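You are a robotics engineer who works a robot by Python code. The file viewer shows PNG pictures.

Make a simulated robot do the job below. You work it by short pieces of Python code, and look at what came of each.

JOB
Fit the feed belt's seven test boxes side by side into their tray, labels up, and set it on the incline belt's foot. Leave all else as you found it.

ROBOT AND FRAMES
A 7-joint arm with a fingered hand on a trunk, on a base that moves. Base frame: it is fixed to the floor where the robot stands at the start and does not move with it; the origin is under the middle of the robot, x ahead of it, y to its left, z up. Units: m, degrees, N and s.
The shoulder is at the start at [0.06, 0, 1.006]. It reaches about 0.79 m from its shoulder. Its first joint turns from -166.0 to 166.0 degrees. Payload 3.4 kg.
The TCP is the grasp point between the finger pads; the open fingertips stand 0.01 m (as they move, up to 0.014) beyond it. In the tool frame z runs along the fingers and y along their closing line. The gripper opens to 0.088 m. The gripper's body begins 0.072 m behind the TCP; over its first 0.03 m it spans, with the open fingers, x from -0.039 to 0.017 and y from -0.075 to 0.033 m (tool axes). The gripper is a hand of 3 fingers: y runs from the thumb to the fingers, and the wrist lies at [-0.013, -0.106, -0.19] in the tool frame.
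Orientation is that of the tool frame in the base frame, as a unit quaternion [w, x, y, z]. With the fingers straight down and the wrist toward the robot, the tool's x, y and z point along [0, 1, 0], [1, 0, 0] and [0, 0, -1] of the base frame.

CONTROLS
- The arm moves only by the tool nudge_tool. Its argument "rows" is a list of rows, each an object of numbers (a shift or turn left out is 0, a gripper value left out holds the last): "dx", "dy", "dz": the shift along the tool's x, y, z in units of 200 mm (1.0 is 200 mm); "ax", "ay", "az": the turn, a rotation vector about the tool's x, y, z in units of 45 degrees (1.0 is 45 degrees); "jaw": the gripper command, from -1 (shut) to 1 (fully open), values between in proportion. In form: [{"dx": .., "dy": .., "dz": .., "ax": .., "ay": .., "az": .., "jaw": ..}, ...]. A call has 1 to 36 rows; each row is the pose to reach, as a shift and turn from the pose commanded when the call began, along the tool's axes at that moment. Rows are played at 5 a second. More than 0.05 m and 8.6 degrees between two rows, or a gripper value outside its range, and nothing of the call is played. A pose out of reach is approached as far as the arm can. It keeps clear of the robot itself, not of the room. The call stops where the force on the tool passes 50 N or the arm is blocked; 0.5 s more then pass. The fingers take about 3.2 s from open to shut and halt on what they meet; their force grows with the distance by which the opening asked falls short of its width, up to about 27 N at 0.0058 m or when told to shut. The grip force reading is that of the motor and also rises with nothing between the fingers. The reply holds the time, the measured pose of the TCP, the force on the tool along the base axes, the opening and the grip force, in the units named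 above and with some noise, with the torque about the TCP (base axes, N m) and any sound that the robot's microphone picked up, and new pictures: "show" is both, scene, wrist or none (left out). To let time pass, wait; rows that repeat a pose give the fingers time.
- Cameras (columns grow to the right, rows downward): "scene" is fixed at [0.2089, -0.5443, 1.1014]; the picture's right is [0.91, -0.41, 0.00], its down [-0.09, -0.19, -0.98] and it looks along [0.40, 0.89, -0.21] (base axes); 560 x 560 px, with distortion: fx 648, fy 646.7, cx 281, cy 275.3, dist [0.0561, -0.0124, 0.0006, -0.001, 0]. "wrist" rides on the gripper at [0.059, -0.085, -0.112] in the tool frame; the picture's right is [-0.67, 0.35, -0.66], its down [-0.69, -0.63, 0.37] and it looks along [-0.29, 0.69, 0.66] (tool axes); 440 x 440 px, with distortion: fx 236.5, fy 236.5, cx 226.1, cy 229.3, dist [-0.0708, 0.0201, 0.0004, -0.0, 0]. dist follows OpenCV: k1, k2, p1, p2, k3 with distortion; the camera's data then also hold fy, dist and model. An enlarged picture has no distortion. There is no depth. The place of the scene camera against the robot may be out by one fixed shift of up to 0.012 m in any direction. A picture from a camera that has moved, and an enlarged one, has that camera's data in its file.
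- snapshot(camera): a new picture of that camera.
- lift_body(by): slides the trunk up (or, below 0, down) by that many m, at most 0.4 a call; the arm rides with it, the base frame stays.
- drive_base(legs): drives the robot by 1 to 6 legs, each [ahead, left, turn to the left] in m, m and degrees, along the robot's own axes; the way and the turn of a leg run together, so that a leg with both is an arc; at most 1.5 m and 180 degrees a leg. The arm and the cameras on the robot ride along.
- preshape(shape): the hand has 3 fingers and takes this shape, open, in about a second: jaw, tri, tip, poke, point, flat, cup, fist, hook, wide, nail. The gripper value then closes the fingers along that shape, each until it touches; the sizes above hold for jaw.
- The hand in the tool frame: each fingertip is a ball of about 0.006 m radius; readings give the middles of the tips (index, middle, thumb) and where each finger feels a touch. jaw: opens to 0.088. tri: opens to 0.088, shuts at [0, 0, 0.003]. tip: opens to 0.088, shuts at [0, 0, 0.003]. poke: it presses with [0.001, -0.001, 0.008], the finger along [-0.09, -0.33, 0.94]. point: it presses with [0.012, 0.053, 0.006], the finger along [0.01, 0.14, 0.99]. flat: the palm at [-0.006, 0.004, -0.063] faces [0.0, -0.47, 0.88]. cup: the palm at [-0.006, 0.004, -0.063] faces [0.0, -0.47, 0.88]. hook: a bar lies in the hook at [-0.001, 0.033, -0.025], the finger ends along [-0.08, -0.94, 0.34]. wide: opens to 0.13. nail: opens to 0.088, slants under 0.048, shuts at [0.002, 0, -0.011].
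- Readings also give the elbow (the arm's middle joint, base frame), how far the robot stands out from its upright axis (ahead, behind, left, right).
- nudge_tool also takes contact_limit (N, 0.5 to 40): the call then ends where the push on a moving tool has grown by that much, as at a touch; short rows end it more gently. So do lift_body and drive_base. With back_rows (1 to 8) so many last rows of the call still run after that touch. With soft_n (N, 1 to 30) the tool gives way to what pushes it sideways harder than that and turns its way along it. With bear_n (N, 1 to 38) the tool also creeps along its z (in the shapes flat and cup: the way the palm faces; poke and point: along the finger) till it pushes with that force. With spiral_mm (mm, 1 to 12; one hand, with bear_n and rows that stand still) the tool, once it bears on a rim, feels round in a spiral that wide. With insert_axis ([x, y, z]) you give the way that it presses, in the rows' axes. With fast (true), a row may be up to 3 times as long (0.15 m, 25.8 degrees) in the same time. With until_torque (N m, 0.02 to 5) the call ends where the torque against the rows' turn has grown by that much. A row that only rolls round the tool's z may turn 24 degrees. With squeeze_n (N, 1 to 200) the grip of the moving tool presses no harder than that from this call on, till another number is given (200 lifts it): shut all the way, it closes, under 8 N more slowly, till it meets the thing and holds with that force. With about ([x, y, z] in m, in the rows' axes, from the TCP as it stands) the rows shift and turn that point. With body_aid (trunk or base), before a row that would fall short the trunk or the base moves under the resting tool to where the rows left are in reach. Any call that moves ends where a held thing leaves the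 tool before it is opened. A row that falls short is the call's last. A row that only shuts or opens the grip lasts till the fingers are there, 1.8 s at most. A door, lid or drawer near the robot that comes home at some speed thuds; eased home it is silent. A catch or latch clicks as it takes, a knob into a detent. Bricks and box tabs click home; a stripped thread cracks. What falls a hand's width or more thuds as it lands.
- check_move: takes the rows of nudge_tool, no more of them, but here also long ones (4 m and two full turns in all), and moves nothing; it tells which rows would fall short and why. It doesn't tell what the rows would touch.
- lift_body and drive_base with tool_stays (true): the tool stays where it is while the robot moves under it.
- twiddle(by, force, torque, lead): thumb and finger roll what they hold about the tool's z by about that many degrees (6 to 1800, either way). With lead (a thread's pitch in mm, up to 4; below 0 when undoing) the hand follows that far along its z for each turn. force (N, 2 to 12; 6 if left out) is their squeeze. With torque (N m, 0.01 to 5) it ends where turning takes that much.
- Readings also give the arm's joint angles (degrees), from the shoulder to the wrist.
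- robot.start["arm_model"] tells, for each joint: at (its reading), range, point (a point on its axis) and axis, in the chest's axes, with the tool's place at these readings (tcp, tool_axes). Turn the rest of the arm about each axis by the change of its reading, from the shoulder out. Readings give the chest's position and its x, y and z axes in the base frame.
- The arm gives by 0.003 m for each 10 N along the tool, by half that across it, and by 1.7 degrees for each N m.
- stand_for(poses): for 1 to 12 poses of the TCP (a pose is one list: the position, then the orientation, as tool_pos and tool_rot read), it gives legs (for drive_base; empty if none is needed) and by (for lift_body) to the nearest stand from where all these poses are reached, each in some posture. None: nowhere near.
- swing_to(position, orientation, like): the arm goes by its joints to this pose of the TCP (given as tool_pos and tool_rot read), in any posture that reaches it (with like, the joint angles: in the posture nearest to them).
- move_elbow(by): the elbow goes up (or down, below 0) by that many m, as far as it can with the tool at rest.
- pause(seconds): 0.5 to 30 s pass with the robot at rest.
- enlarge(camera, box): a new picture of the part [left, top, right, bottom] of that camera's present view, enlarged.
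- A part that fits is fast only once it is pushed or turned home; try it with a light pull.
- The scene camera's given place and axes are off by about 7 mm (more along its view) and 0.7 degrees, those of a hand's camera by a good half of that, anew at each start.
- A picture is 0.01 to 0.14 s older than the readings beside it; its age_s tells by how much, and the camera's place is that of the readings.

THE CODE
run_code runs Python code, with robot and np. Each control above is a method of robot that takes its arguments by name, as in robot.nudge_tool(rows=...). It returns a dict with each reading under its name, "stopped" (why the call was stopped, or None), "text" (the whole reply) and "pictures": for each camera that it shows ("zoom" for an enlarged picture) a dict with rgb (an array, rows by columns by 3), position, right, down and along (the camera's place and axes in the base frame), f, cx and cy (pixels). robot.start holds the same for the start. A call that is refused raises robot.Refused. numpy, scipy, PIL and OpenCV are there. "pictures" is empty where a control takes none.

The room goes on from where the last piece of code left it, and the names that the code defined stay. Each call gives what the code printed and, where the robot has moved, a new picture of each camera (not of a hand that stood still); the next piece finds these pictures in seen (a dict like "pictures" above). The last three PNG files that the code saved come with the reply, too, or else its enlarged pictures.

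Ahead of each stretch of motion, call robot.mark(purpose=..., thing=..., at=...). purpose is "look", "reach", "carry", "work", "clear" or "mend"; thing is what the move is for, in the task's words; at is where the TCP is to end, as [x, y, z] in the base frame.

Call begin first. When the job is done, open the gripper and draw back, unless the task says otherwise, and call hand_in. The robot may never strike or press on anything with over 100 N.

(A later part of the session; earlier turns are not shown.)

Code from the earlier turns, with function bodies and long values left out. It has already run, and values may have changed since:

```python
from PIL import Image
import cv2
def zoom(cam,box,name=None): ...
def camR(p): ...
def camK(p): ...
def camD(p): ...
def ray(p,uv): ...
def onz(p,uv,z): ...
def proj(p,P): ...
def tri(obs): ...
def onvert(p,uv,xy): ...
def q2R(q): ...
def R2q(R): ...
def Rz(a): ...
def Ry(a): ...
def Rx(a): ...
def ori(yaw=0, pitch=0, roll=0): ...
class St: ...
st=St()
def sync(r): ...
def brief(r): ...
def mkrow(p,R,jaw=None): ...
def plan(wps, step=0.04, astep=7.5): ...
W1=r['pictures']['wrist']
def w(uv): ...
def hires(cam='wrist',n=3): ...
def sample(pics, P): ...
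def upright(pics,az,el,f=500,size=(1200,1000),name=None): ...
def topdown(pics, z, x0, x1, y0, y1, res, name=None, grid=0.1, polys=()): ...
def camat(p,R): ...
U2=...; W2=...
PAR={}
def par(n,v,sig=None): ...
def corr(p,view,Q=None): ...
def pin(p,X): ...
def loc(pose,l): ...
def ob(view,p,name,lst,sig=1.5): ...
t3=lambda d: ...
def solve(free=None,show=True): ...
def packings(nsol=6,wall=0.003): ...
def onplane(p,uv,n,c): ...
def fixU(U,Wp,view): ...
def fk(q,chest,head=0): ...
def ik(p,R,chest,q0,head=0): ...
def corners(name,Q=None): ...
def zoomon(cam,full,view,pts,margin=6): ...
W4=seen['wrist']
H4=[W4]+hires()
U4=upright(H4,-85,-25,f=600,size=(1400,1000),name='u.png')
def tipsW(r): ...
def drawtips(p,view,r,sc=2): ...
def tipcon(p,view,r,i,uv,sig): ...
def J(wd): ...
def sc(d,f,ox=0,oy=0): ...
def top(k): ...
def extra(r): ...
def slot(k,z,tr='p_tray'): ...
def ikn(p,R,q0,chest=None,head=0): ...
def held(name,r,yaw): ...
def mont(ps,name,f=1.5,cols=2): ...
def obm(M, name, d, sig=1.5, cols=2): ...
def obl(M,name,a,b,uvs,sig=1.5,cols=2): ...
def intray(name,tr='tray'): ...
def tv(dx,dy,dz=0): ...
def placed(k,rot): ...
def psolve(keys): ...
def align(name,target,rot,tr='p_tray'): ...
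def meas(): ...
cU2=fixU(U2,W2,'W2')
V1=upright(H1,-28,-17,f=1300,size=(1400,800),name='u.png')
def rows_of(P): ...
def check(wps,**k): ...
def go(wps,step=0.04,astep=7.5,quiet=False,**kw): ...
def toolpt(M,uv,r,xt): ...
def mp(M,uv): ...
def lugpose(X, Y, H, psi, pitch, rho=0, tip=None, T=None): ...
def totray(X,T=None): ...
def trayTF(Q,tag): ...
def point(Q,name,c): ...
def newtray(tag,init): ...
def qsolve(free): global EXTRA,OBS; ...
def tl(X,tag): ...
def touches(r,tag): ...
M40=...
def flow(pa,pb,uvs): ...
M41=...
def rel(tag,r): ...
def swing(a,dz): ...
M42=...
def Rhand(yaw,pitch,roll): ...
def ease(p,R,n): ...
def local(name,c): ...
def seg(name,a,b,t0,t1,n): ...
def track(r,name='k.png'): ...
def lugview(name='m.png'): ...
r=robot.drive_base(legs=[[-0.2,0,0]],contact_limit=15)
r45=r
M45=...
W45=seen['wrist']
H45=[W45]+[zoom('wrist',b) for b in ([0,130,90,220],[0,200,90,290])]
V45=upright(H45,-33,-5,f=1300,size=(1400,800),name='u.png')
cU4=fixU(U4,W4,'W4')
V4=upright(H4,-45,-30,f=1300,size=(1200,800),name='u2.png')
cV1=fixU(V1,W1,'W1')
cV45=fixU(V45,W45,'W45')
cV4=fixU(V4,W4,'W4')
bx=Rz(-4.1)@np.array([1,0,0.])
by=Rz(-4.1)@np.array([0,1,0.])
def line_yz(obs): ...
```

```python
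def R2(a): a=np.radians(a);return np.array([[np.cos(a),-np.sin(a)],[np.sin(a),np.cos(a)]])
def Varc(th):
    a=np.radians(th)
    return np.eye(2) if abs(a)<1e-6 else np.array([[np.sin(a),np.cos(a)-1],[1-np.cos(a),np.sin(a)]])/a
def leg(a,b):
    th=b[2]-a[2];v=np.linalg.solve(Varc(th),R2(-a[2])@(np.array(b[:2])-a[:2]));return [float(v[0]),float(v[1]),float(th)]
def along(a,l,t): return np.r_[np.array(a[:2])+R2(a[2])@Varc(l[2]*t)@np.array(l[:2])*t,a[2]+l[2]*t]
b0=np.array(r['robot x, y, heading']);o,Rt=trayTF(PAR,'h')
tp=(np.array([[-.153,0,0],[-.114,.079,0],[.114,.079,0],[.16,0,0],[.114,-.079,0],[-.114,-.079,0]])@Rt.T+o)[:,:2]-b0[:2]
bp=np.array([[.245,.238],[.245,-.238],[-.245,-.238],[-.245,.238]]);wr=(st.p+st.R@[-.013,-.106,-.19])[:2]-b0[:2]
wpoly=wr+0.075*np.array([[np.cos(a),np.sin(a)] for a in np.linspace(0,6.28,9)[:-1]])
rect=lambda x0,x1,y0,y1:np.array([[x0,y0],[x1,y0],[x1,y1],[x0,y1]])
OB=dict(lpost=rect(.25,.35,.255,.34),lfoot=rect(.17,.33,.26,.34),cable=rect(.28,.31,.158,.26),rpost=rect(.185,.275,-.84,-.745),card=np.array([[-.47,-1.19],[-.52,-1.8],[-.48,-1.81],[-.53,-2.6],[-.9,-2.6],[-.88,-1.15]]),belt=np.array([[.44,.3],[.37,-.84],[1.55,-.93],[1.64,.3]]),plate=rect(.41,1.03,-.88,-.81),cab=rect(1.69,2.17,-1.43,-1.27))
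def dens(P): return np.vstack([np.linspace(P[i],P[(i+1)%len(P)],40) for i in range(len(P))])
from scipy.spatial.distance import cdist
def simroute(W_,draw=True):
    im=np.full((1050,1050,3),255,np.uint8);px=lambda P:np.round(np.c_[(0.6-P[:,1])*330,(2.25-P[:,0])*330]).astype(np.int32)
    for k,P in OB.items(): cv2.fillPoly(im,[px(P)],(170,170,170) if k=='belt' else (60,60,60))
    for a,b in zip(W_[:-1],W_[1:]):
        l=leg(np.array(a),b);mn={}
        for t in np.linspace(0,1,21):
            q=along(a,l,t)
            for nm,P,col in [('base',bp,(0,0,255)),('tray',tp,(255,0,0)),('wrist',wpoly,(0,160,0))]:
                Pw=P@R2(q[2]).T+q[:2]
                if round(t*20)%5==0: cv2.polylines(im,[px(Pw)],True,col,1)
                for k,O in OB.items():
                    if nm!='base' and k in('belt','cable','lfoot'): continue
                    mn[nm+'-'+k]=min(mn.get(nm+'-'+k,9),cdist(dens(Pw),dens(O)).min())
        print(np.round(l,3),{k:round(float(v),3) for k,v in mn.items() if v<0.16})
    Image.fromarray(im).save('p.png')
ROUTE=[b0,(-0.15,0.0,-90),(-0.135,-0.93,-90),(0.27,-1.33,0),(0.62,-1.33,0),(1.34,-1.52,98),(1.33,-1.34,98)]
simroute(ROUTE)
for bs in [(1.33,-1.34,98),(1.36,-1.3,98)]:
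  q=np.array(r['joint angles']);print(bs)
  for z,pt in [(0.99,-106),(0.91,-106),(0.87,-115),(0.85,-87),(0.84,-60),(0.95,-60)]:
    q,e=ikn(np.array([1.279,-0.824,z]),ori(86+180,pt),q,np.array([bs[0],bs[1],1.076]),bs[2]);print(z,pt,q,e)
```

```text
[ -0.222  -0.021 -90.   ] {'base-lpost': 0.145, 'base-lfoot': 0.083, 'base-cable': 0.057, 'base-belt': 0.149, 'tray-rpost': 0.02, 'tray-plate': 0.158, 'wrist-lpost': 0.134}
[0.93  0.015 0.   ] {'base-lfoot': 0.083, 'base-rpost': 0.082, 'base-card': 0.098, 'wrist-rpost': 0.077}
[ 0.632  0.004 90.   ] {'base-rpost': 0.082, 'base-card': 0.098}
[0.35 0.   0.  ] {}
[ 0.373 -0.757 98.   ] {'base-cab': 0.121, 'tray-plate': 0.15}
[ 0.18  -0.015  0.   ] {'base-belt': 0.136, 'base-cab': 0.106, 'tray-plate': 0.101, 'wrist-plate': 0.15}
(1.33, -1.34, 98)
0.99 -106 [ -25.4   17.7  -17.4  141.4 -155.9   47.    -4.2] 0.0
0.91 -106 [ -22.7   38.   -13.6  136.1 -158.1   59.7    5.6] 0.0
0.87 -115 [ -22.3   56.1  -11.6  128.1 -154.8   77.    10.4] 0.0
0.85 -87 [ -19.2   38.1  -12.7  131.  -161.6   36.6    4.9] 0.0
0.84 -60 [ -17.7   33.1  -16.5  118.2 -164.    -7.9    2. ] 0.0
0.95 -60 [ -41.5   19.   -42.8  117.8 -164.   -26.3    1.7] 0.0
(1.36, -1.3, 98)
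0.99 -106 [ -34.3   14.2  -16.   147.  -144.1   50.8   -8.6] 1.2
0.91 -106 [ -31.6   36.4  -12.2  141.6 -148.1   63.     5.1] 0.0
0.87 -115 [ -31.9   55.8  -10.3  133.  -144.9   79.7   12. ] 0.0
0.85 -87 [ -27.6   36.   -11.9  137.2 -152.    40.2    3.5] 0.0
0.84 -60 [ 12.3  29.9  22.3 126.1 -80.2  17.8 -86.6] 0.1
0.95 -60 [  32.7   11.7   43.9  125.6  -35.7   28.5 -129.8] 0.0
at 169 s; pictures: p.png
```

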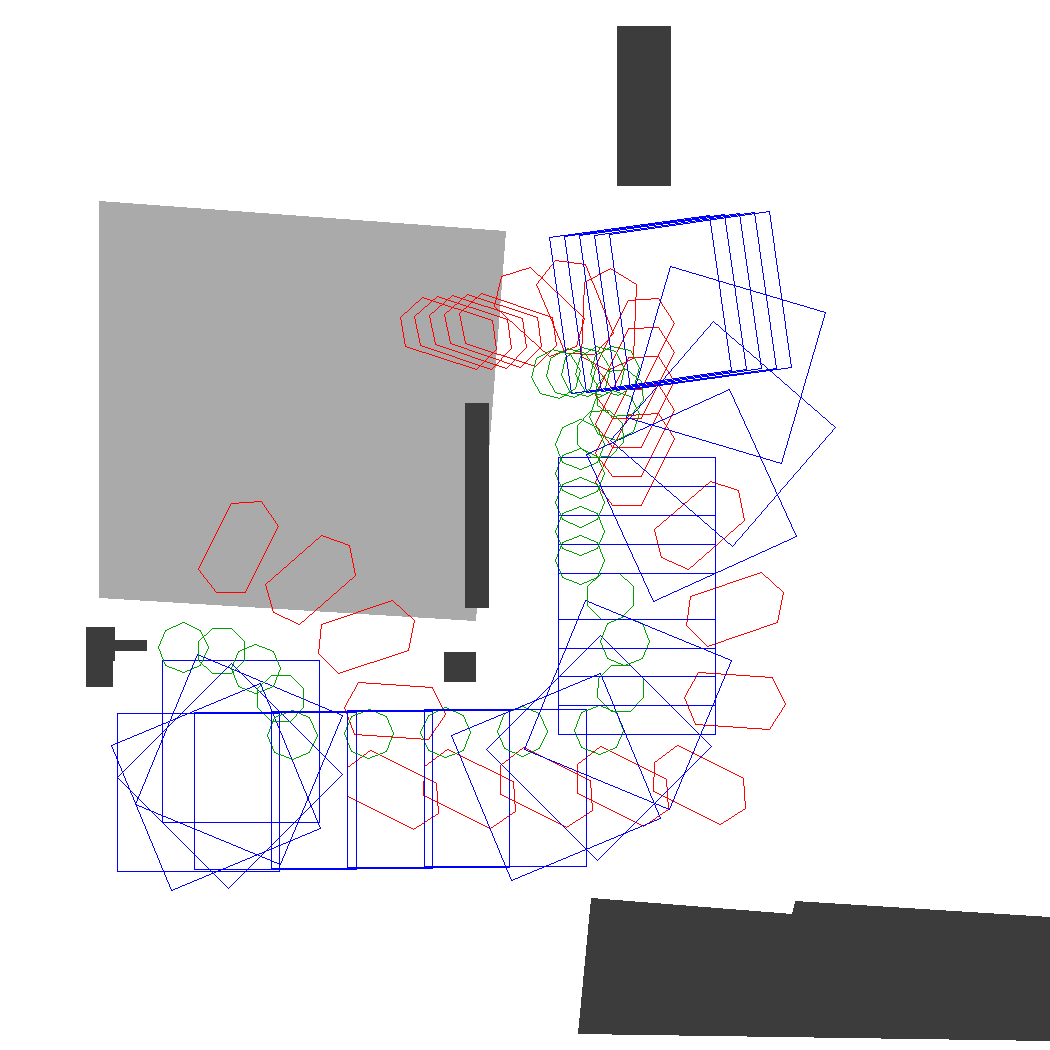

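```python
ROUTE=[b0,(-0.16,0.0,-22),(-0.16,0.04,-90),(-0.135,-0.93,-90),(0.27,-1.33,0),(0.62,-1.33,0),(1.34,-1.52,98),(1.33,-1.34,98)]
simroute(ROUTE)
def drive(*tg):
    global r
    a=np.array(st.last['robot x, y, heading']);L=[];t0=st.last['clock']
    for b in tg: L.append(leg(a,b));a=np.array(b)
    r=robot.drive_base(legs=L,contact_limit=15);brief(r);sync(r);print('took',round(r['clock']-t0,1));track(r,None);lugview()
    return r
drive(ROUTE[1]);
```

```text
[ -0.187   0.095 -22.   ] {'base-lpost': 0.145, 'base-lfoot': 0.127, 'base-cable': 0.057, 'base-belt': 0.149, 'wrist-lpost': 0.134}
[ -0.035   0.024 -68.   ] {'base-lpost': 0.157, 'base-lfoot': 0.092, 'base-cable': 0.127, 'tray-rpost': 0.114, 'wrist-lpost': 0.141}
[0.97  0.025 0.   ] {'base-lfoot': 0.092, 'base-rpost': 0.082, 'base-card': 0.098, 'wrist-rpost': 0.081}
[ 0.632  0.004 90.   ] {'base-rpost': 0.082, 'base-card': 0.098}
[0.35 0.   0.  ] {}
[ 0.373 -0.757 98.   ] {'base-cab': 0.121, 'tray-plate': 0.15}
[ 0.18  -0.015  0.   ] {'base-belt': 0.136, 'base-cab': 0.106, 'tray-plate': 0.101, 'wrist-plate': 0.15}
stopped : None | clock : 174.1 | tool_pos : [0.3003, -0.1142, 0.9898] | tool_rot : [-0.276, 0.224, -0.559, 0.749] | ft_force : [-0.5, 0.9, -5.5] | torque : [0.57, 0.54, -0.01] | grip_width : 0.0249 | grasp_force : 27.2 | joint angles : [-46.2, 20.7, -9.5, 134.2, -103.2, 57.1, -27.2] | elbow : [0.0093, 0.0211, 1.3038] | robot x, y, heading : [-0.1604, 0.0019, -22.2] | trunk travel left (down, up) : [-0.547, 0.043] | 
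  + touch : [[0.0038, 0.018, 0.0039], [-0.0094, 0.0199, 0.0085], [0.0001, -0.0122, -0.0037]]
  + stops so far : 1
took 4.8
in hand [-0.5 -3.7  1.4] world [-49.1   6.3  -0.2] centre [ 0.3857 -0.2157  0.947 ] med res 0.47
 tips [[-11.8, -2.8, 9.8], [-11.4, 9.8, 8.1], [-25.9, 1.8, 40.5]] raw [[0.0043, 0.0209, 0.0029], [-0.0083, 0.0224, 0.0029], [0.0003, -0.013, 0.0016]]
at 174 s; pictures: scene, wrist, p.png, m.png
```

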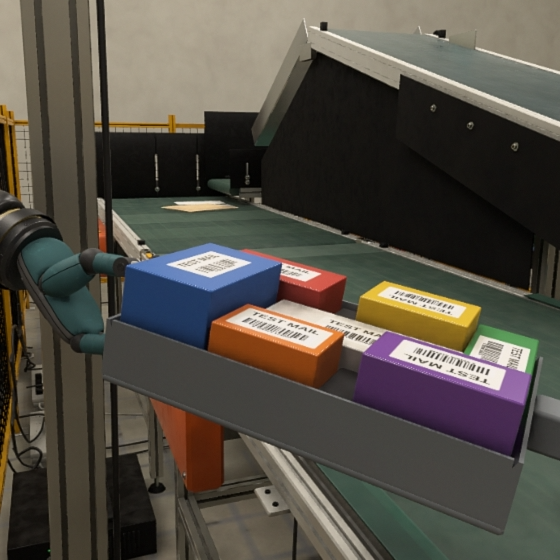

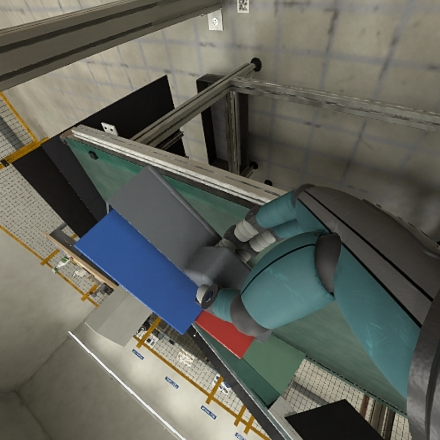

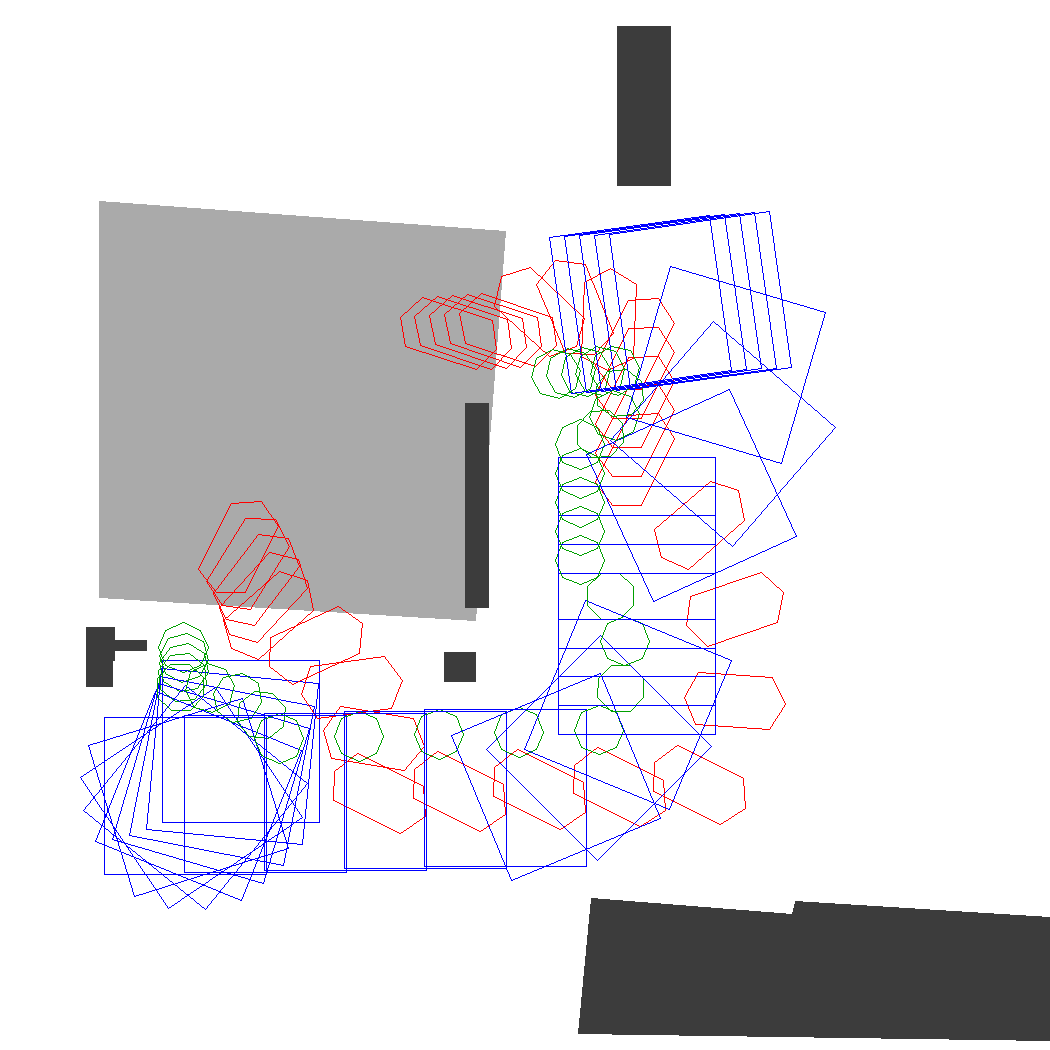

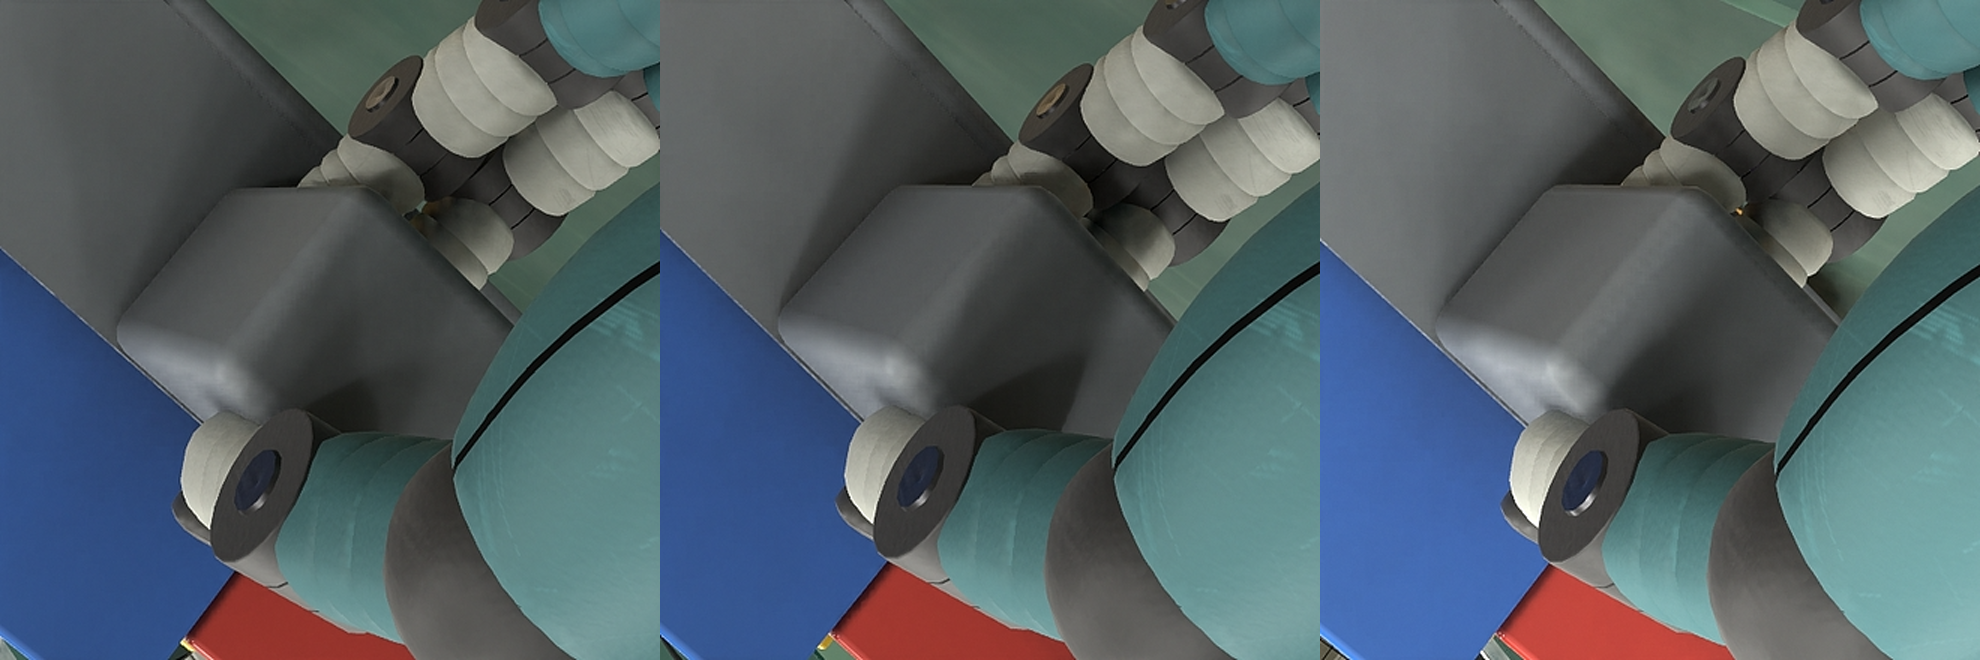

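```python
drive(ROUTE[2]);
```

```text
stopped : None | clock : 183.9 | tool_pos : [-0.0938, -0.4325, 0.9897] | tool_rot : [0.187, -0.124, -0.589, 0.776] | ft_force : [0.0, -0.1, -6.9] | torque : [0.78, -0.32, 0.0] | grip_width : 0.0252 | grasp_force : 26.8 | joint angles : [-46.2, 20.7, -9.5, 134.2, -103.2, 57.1, -27.2] | elbow : [-0.0796, -0.1104, 1.3057] | robot x, y, heading : [-0.1629, 0.0385, -89.5] | trunk travel left (down, up) : [-0.547, 0.043] | 
  + touch : [[0.0037, 0.0179, 0.004], [-0.0093, 0.0203, 0.0073], [0.0002, -0.012, -0.0042]]
  + stops so far : 1
took 9.8
in hand [ 0.4 -3.5  1.7] world [-115.7    6.6    0.1] centre [-0.1511 -0.5531  0.9446] med res 0.33
 tips [[-13.1, -5.5, 11.5], [-13.2, 8.8, 10.1], [-27.4, -1.0, 42.8]] raw [[0.0043, 0.0209, 0.0029], [-0.01, 0.0217, 0.0024], [0.0008, -0.0136, 0.0017]]
at 184 s; pictures: scene, wrist, m.png
```

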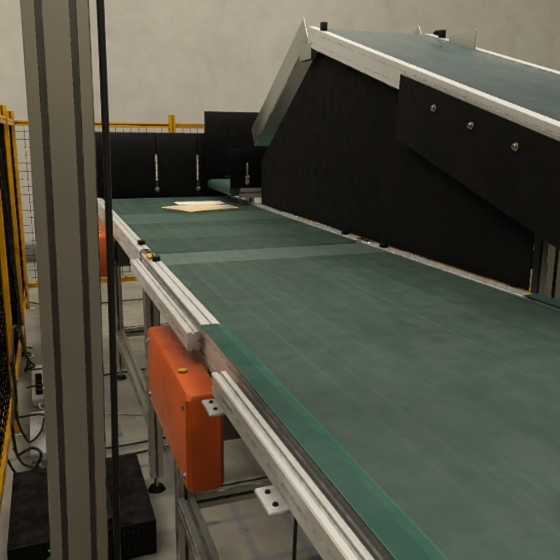

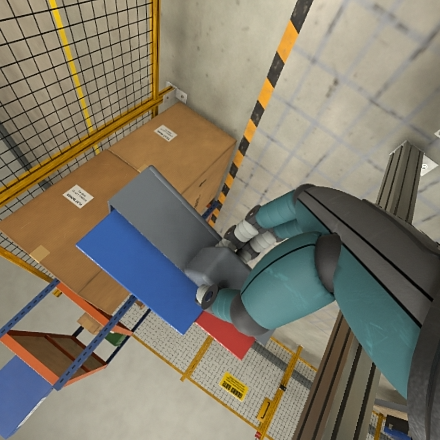

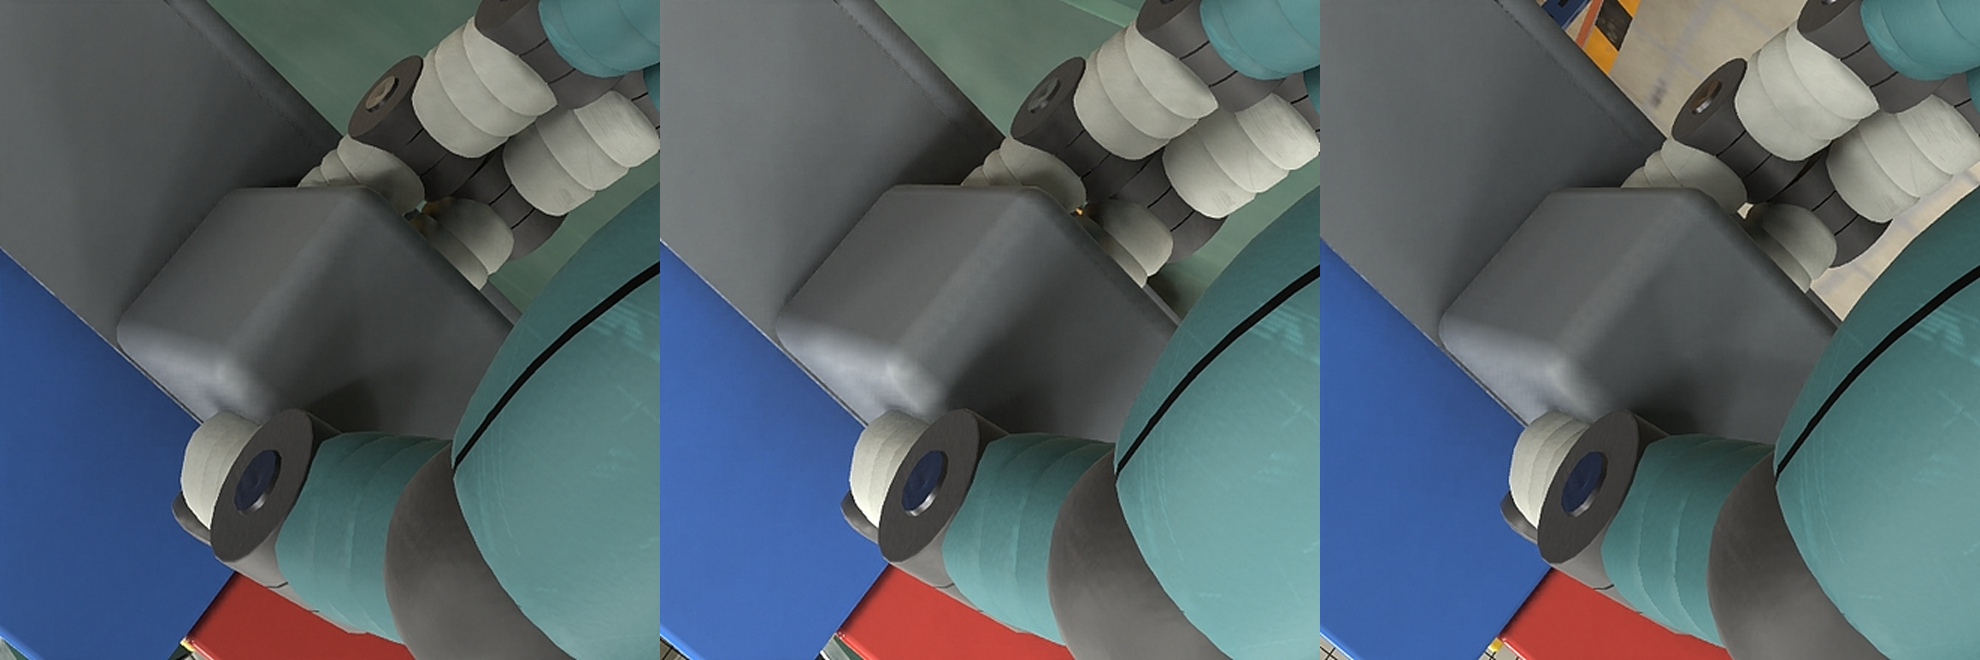

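```python
W46=seen['wrist'];c46=corr(W46,'W_')
for n,uv in dict(card=(235,139),card2=(178,103),post1=(390,151),post2=(407,143),post3=(421,152),stripe=(270,85)).items(): print(n,onz(c46,uv,0))
H46=[c46]+[corr(p,'W_') for p in hires(n=2)]
U46=upright(H46,-115,-25,f=450,size=(1200,1000),name='u.png')
for nm,U,uv in [('U2 lower top corner',cU2,(1255,683)),('U4',cU4,(1275,553)),('U4 b',cU4,(1205,725))]: 
    o,d=ray(U,uv);print(nm,o+d*(-1.2-o[1])/d[1], o+d*(-1.76-o[1])/d[1])
```

```text
card [-0.487 -1.192  0.   ]
card2 [-0.8979 -1.1795  0.    ]
post1 [ 0.1783 -0.8162  0.    ]
post2 [ 0.2023 -0.7567  0.    ]
post3 [ 0.2655 -0.7585  0.    ]
stripe [-0.3992 -0.8306  0.    ]
U2 lower top corner [-0.4926 -1.2     0.5251] [-1.1481 -1.76    0.0868]
U4 [ 0.0207 -1.2     0.7986] [-0.5014 -1.76    0.5016]
U4 b [ 0.0066 -1.2     0.5212] [-0.527 -1.76  -0.002]
at 184 s; pictures: u.png
```

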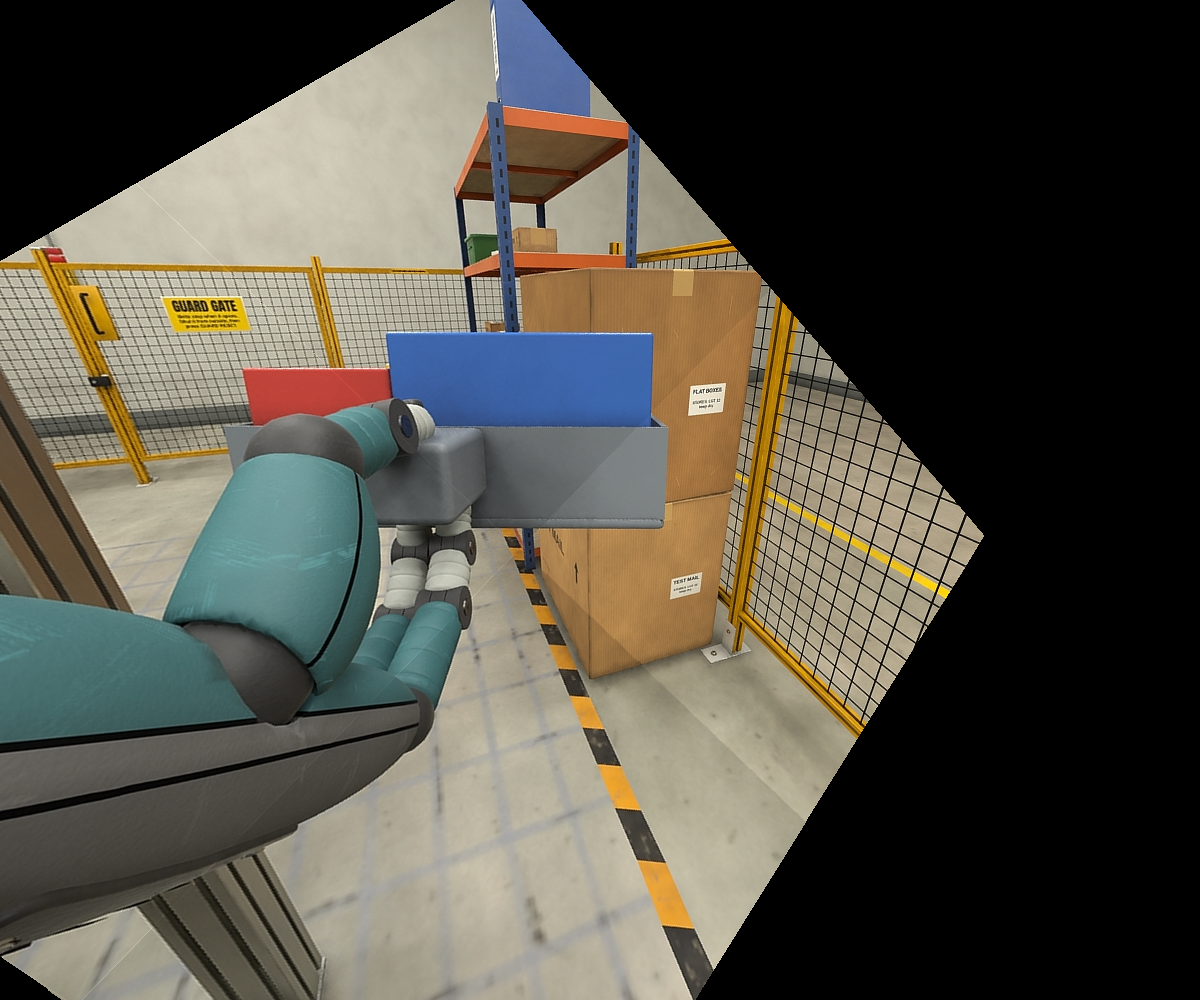

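```python
print(r['stands out'])
if r['stands out'][2]<0.29: drive((-0.15,-0.94,-90));
```

```text
[0.494, 0.267, 0.275, 0.265]
stopped : None | clock : 203.4 | tool_pos : [-0.0738, -1.4018, 0.9893] | tool_rot : [0.186, -0.123, -0.589, 0.776] | ft_force : [0.0, 0.0, -5.3] | torque : [0.73, -0.33, 0.01] | grip_width : 0.025 | grasp_force : 26.8 | joint angles : [-46.2, 20.7, -9.5, 134.2, -103.2, 57.1, -27.2] | elbow : [-0.0555, -1.0808, 1.3056] | robot x, y, heading : [-0.1483, -0.9277, -89.1] | trunk travel left (down, up) : [-0.547, 0.043] | 
  + touch : [[0.0046, 0.0187, 0.0042], [-0.009, 0.0199, 0.0079], [0.0, -0.012, -0.0037]]
  + stops so far : 1
took 19.5
in hand [ 0.5 -2.5  0.9] world [-115.4    7.6   -0.7] centre [-0.1301 -1.5202  0.9431] med res 0.33
 tips [[-10.4, -5.9, 10.4], [-10.5, 8.2, 9.8], [-27.4, -1.3, 41.5]] raw [[0.0052, 0.0214, 0.0035], [-0.0089, 0.0216, 0.0032], [0.0012, -0.014, 0.0003]]
at 203 s; pictures: scene, wrist, m.png
```

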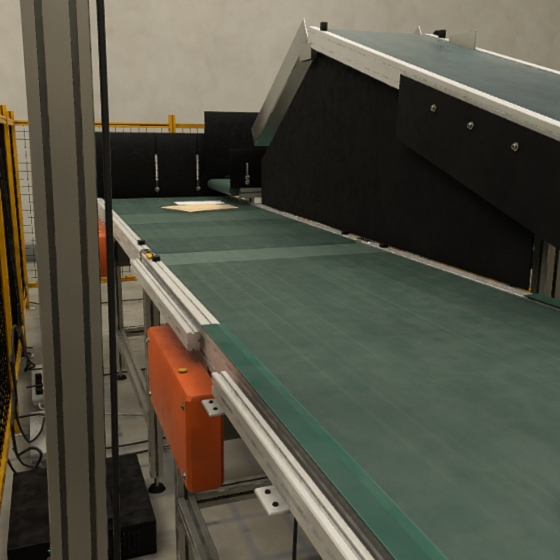

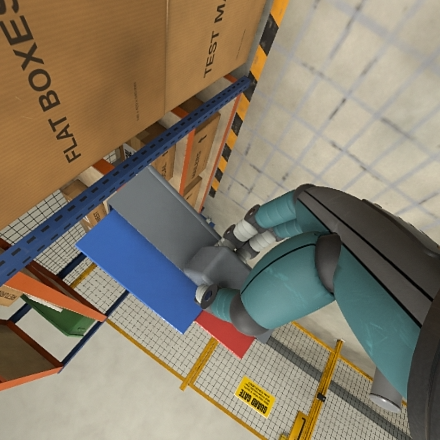

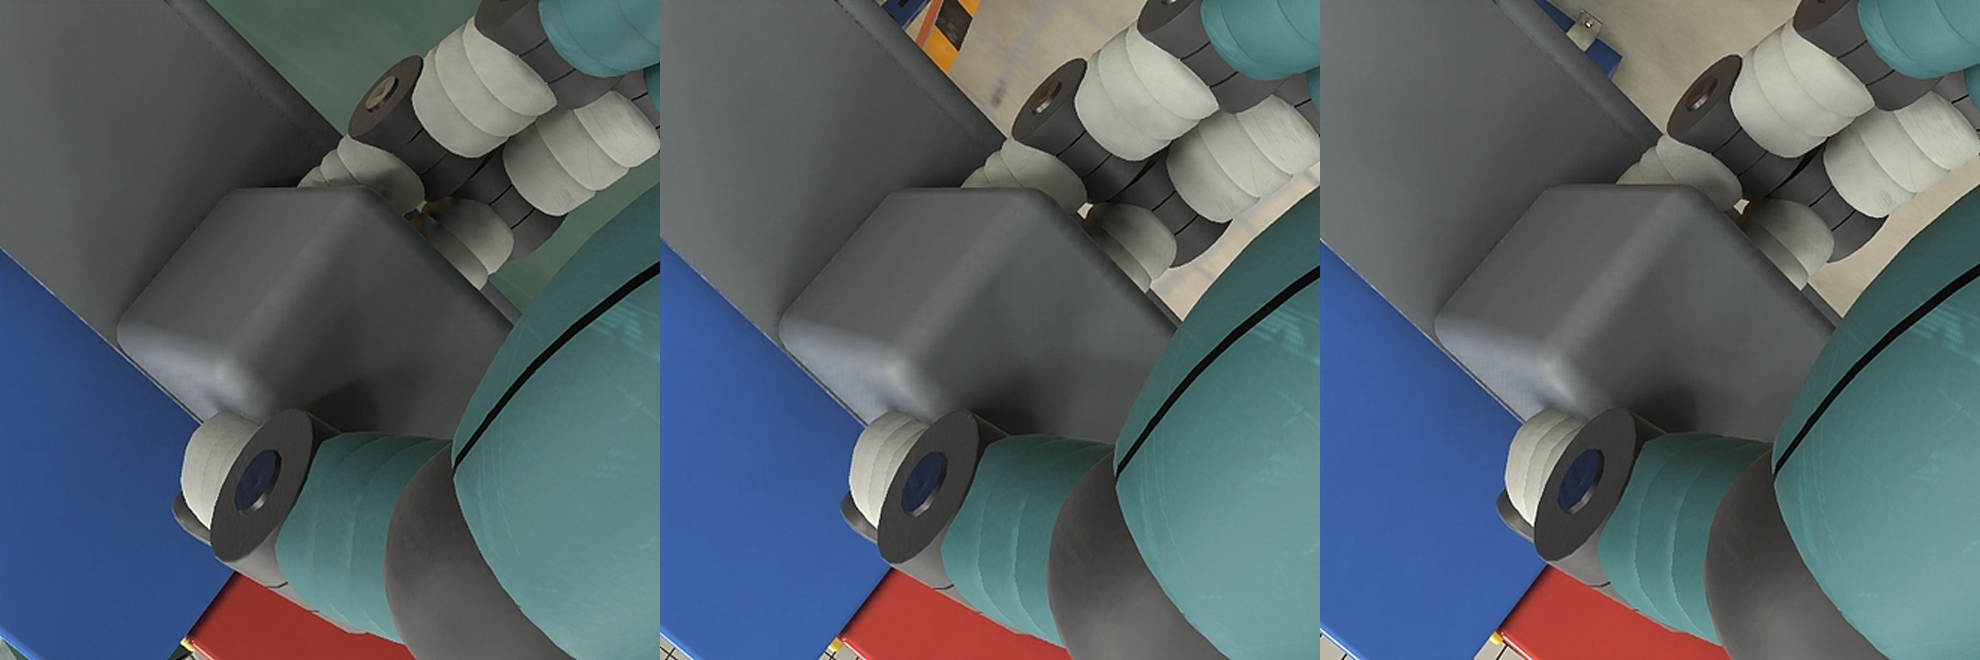

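```python
OB['rpost']=rect(.175,.275,-.84,-.745);wpoly=wr+0.11*np.array([[np.cos(a),np.sin(a)] for a in np.linspace(0,6.28,9)[:-1]])
ROUTE=[np.array(r['robot x, y, heading']),(0.5,-1.45,0),(1.3,-1.55,98)]
simroute(ROUTE)
import os;os.remove('p.png')
```

```text
[ 0.918  0.092 89.1  ] {'base-rpost': 0.087, 'base-card': 0.089}
[ 0.509 -0.759 98.   ] {'tray-plate': 0.121}
at 203 s; pictures: none, as the robot has not moved
```

```python
drive(ROUTE[1]);
W47=robot.snapshot(camera='wrist')['pictures']['wrist'];c47=corr(W47,'W_')
U47=upright([c47]+[corr(p,'W_') for p in hires(n=2)],-15,-25,f=450,size=(1200,1000),name='u.png')
```

```text
stopped : None | clock : 222.2 | tool_pos : [0.9728, -1.4069, 0.9901] | tool_rot : [-0.407, 0.322, -0.509, 0.687] | ft_force : [-0.9, 0.6, -6.5] | torque : [0.4, 0.74, 0.0] | grip_width : 0.0247 | grasp_force : 27.5 | joint angles : [-46.2, 20.7, -9.5, 134.2, -103.2, 57.1, -27.2] | elbow : [0.6498, -1.3844, 1.3076] | robot x, y, heading : [0.499, -1.4637, -1.3] | trunk travel left (down, up) : [-0.547, 0.043] | 
  + touch : [[0.0056, 0.0188, 0.0048], [-0.0072, 0.0202, 0.0083], [0.0013, -0.0127, -0.0053]]
  + stops so far : 1
  + cut short : leg 1
took 18.8
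in hand [ 0.2 -0.8  1.1] world [-27.6   9.3  -0.5] centre [ 1.0882 -1.4688  0.9399] med res 0.43
 tips [[-11.0, -4.4, 10.7], [-10.6, 8.0, 9.3], [-29.0, 0.2, 41.2]] raw [[0.0052, 0.0214, 0.0035], [-0.0072, 0.0226, 0.0033], [0.0012, -0.014, 0.0003]]
at 222 s; pictures: scene, wrist, m.png, u.png
```

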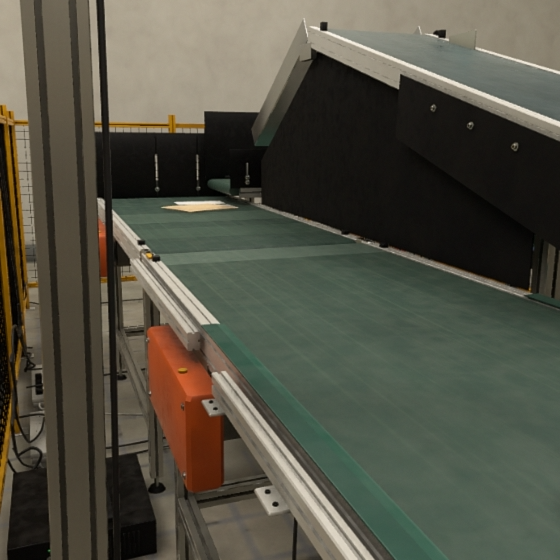

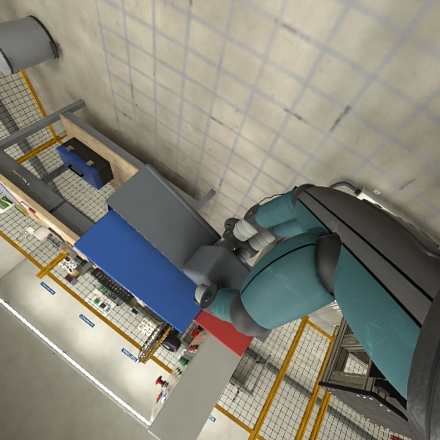

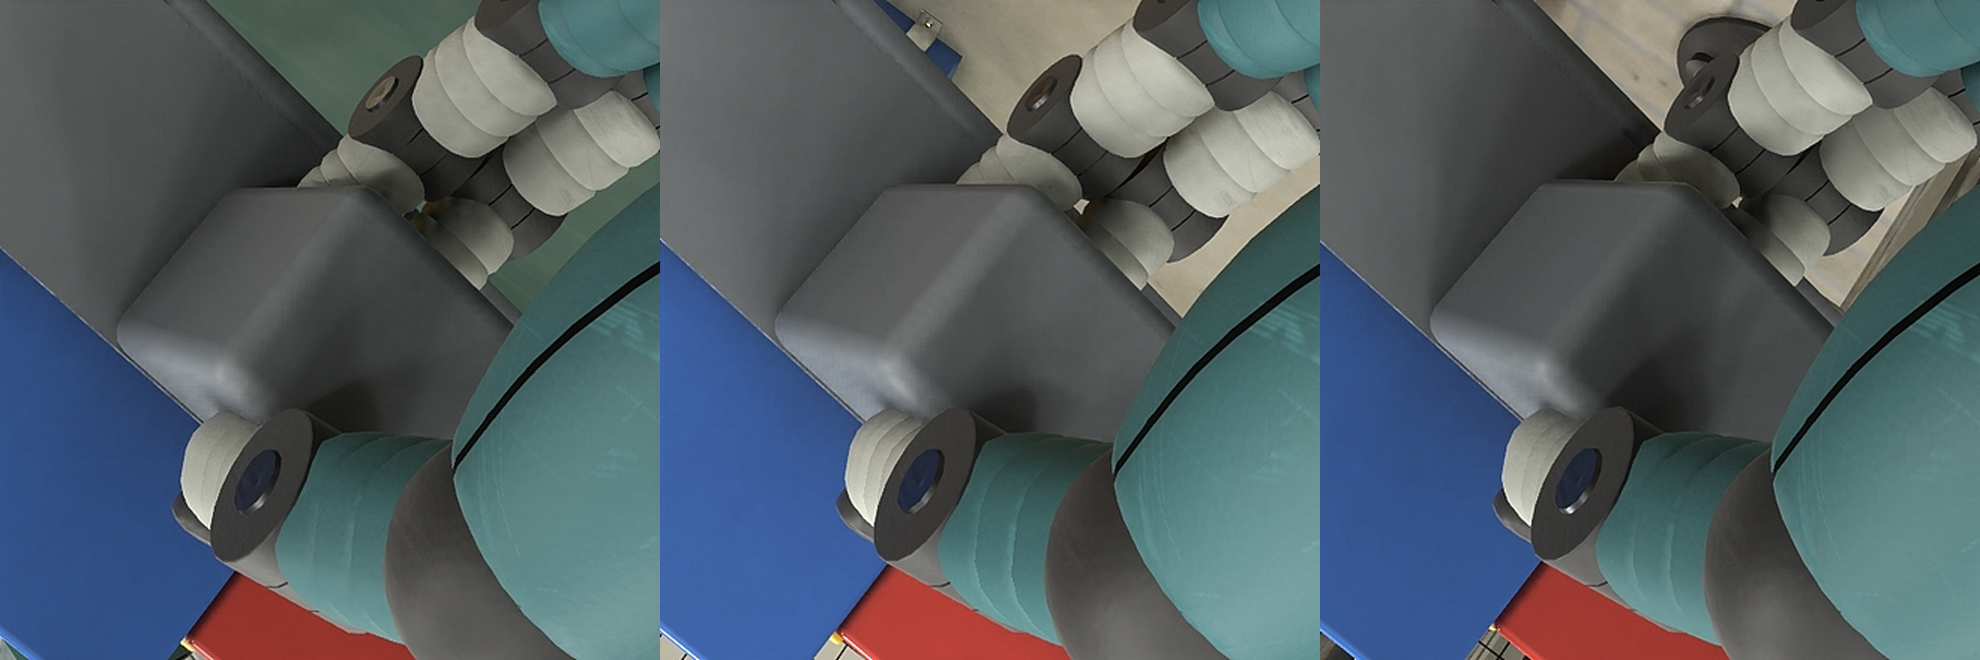

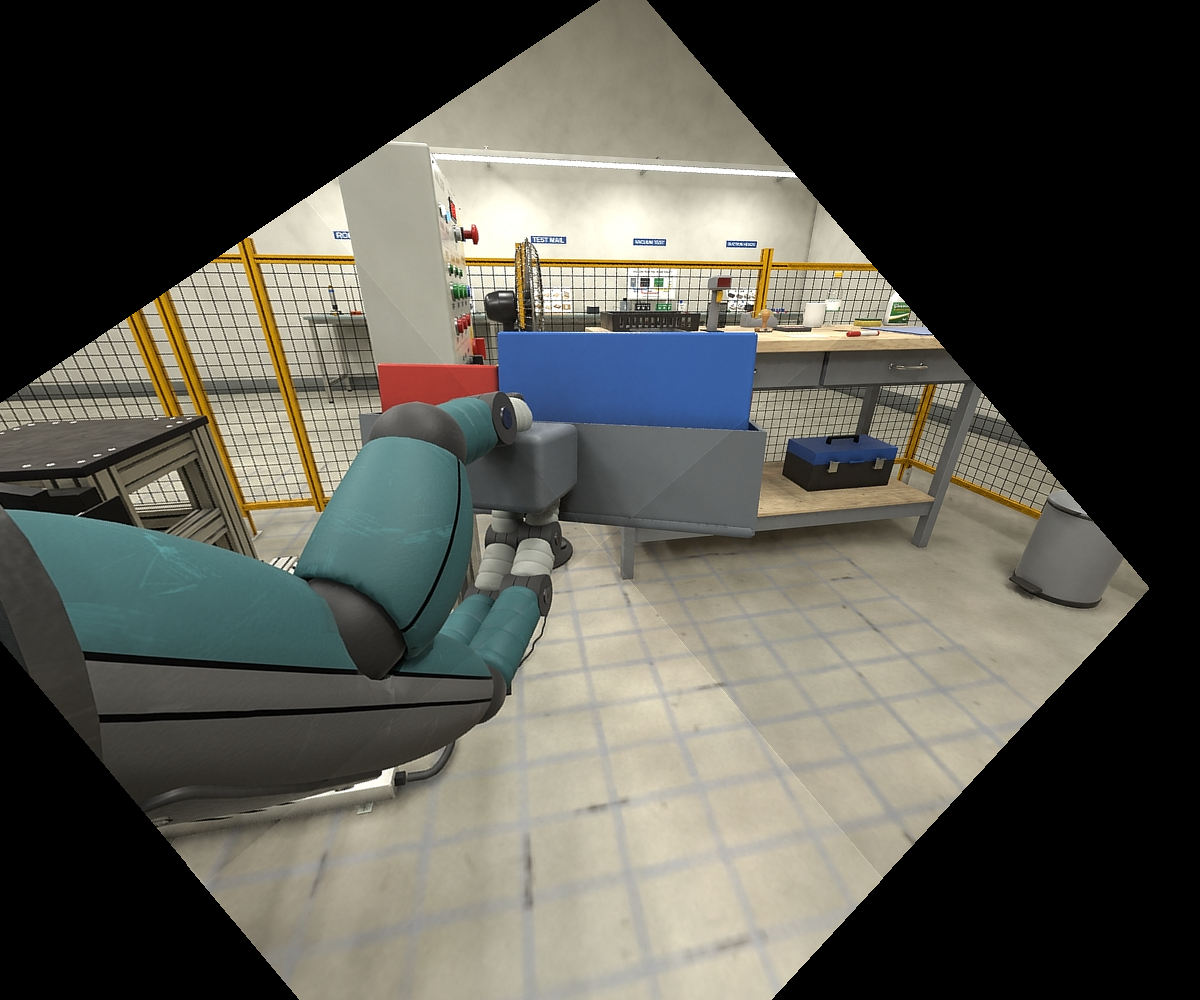

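```python
print([l for l in r['text'].splitlines() if 'short' in l])
for uv in [(165,835),(280,815),(364,812),(397,797),(430,780),(454,745),(510,695),(540,635),(627,578)]: print(uv,onz(U47,uv,0))
p=zoom('wrist',[320,150,440,270],'z1.png')
```

```text
['cut short: leg 1']
(165, 835) [ 1.6101 -0.6583  0.    ]
(280, 815) [ 1.5925 -0.8776  0.    ]
(364, 812) [ 1.5518 -1.0536  0.    ]
(397, 797) [ 1.5677 -1.1192  0.    ]
(430, 780) [ 1.5895 -1.1885  0.    ]
(454, 745) [ 1.6681 -1.2405  0.    ]
(510, 695) [ 1.7881 -1.3898  0.    ]
(540, 635) [ 2.0101 -1.5066  0.    ]
(627, 578) [ 2.2464 -1.8878  0.    ]
at 222 s; pictures: z1.png
```

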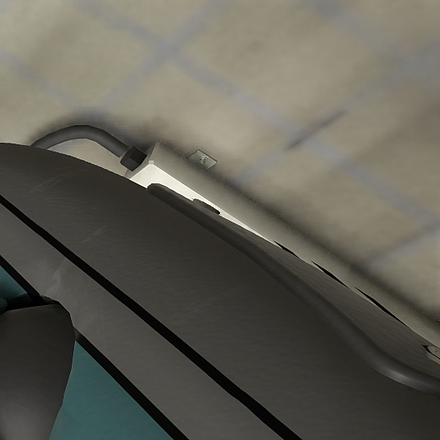

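```python
OB['strip']=np.array([[1.59,-.6],[1.545,-1.06],[1.58,-1.2],[1.67,-1.26],[1.68,-.6]])
ROUTE=[np.array(r['robot x, y, heading']),(1.27,-1.43,93)]
simroute(ROUTE);os.remove('p.png')
drive(ROUTE[1])
W48=robot.snapshot(camera='wrist')['pictures']['wrist'];c48=corr(W48,'W_');r48=r
H48=[c48]+[corr(p,'W_') for p in hires(n=2)]
U48=upright(H48,60,-35,f=520,size=(1200,1100),name='u.png')
```

```text
[ 0.63  -0.595 94.3  ] {'base-strip': 0.076, 'tray-plate': 0.092, 'tray-strip': 0.102}
stopped : None | clock : 239.8 | tool_pos : [1.1755, -0.9654, 0.9901] | tool_rot : [0.781, -0.592, 0.109, -0.168] | ft_force : [0.3, -1.0, -6.3] | torque : [-0.76, 0.32, 0.0] | grip_width : 0.0252 | grasp_force : 27.4 | joint angles : [-46.2, 20.7, -9.5, 134.2, -103.2, 57.1, -27.2] | elbow : [1.1736, -1.2892, 1.3038] | robot x, y, heading : [1.2709, -1.4353, 93.3] | trunk travel left (down, up) : [-0.547, 0.043] | 
  + touch : [[0.0048, 0.019, 0.0037], [-0.0067, 0.02, 0.0079], [0.0011, -0.0126, -0.0054]]
  + stops so far : 1
  + cut short : leg 1
took 17.6
in hand [ 0.8 -1.3  1.2] world [67.5  8.7 -0.3] centre [ 1.2273 -0.8443  0.9414] med res 0.46
 tips [[-11.6, -4.4, 10.3], [-11.1, 8.0, 8.9], [-29.2, 0.5, 41.1]] raw [[0.0052, 0.0214, 0.0035], [-0.0072, 0.0226, 0.0033], [0.0012, -0.014, 0.0003]]
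at 240 s; pictures: scene, wrist, m.png, u.png
```

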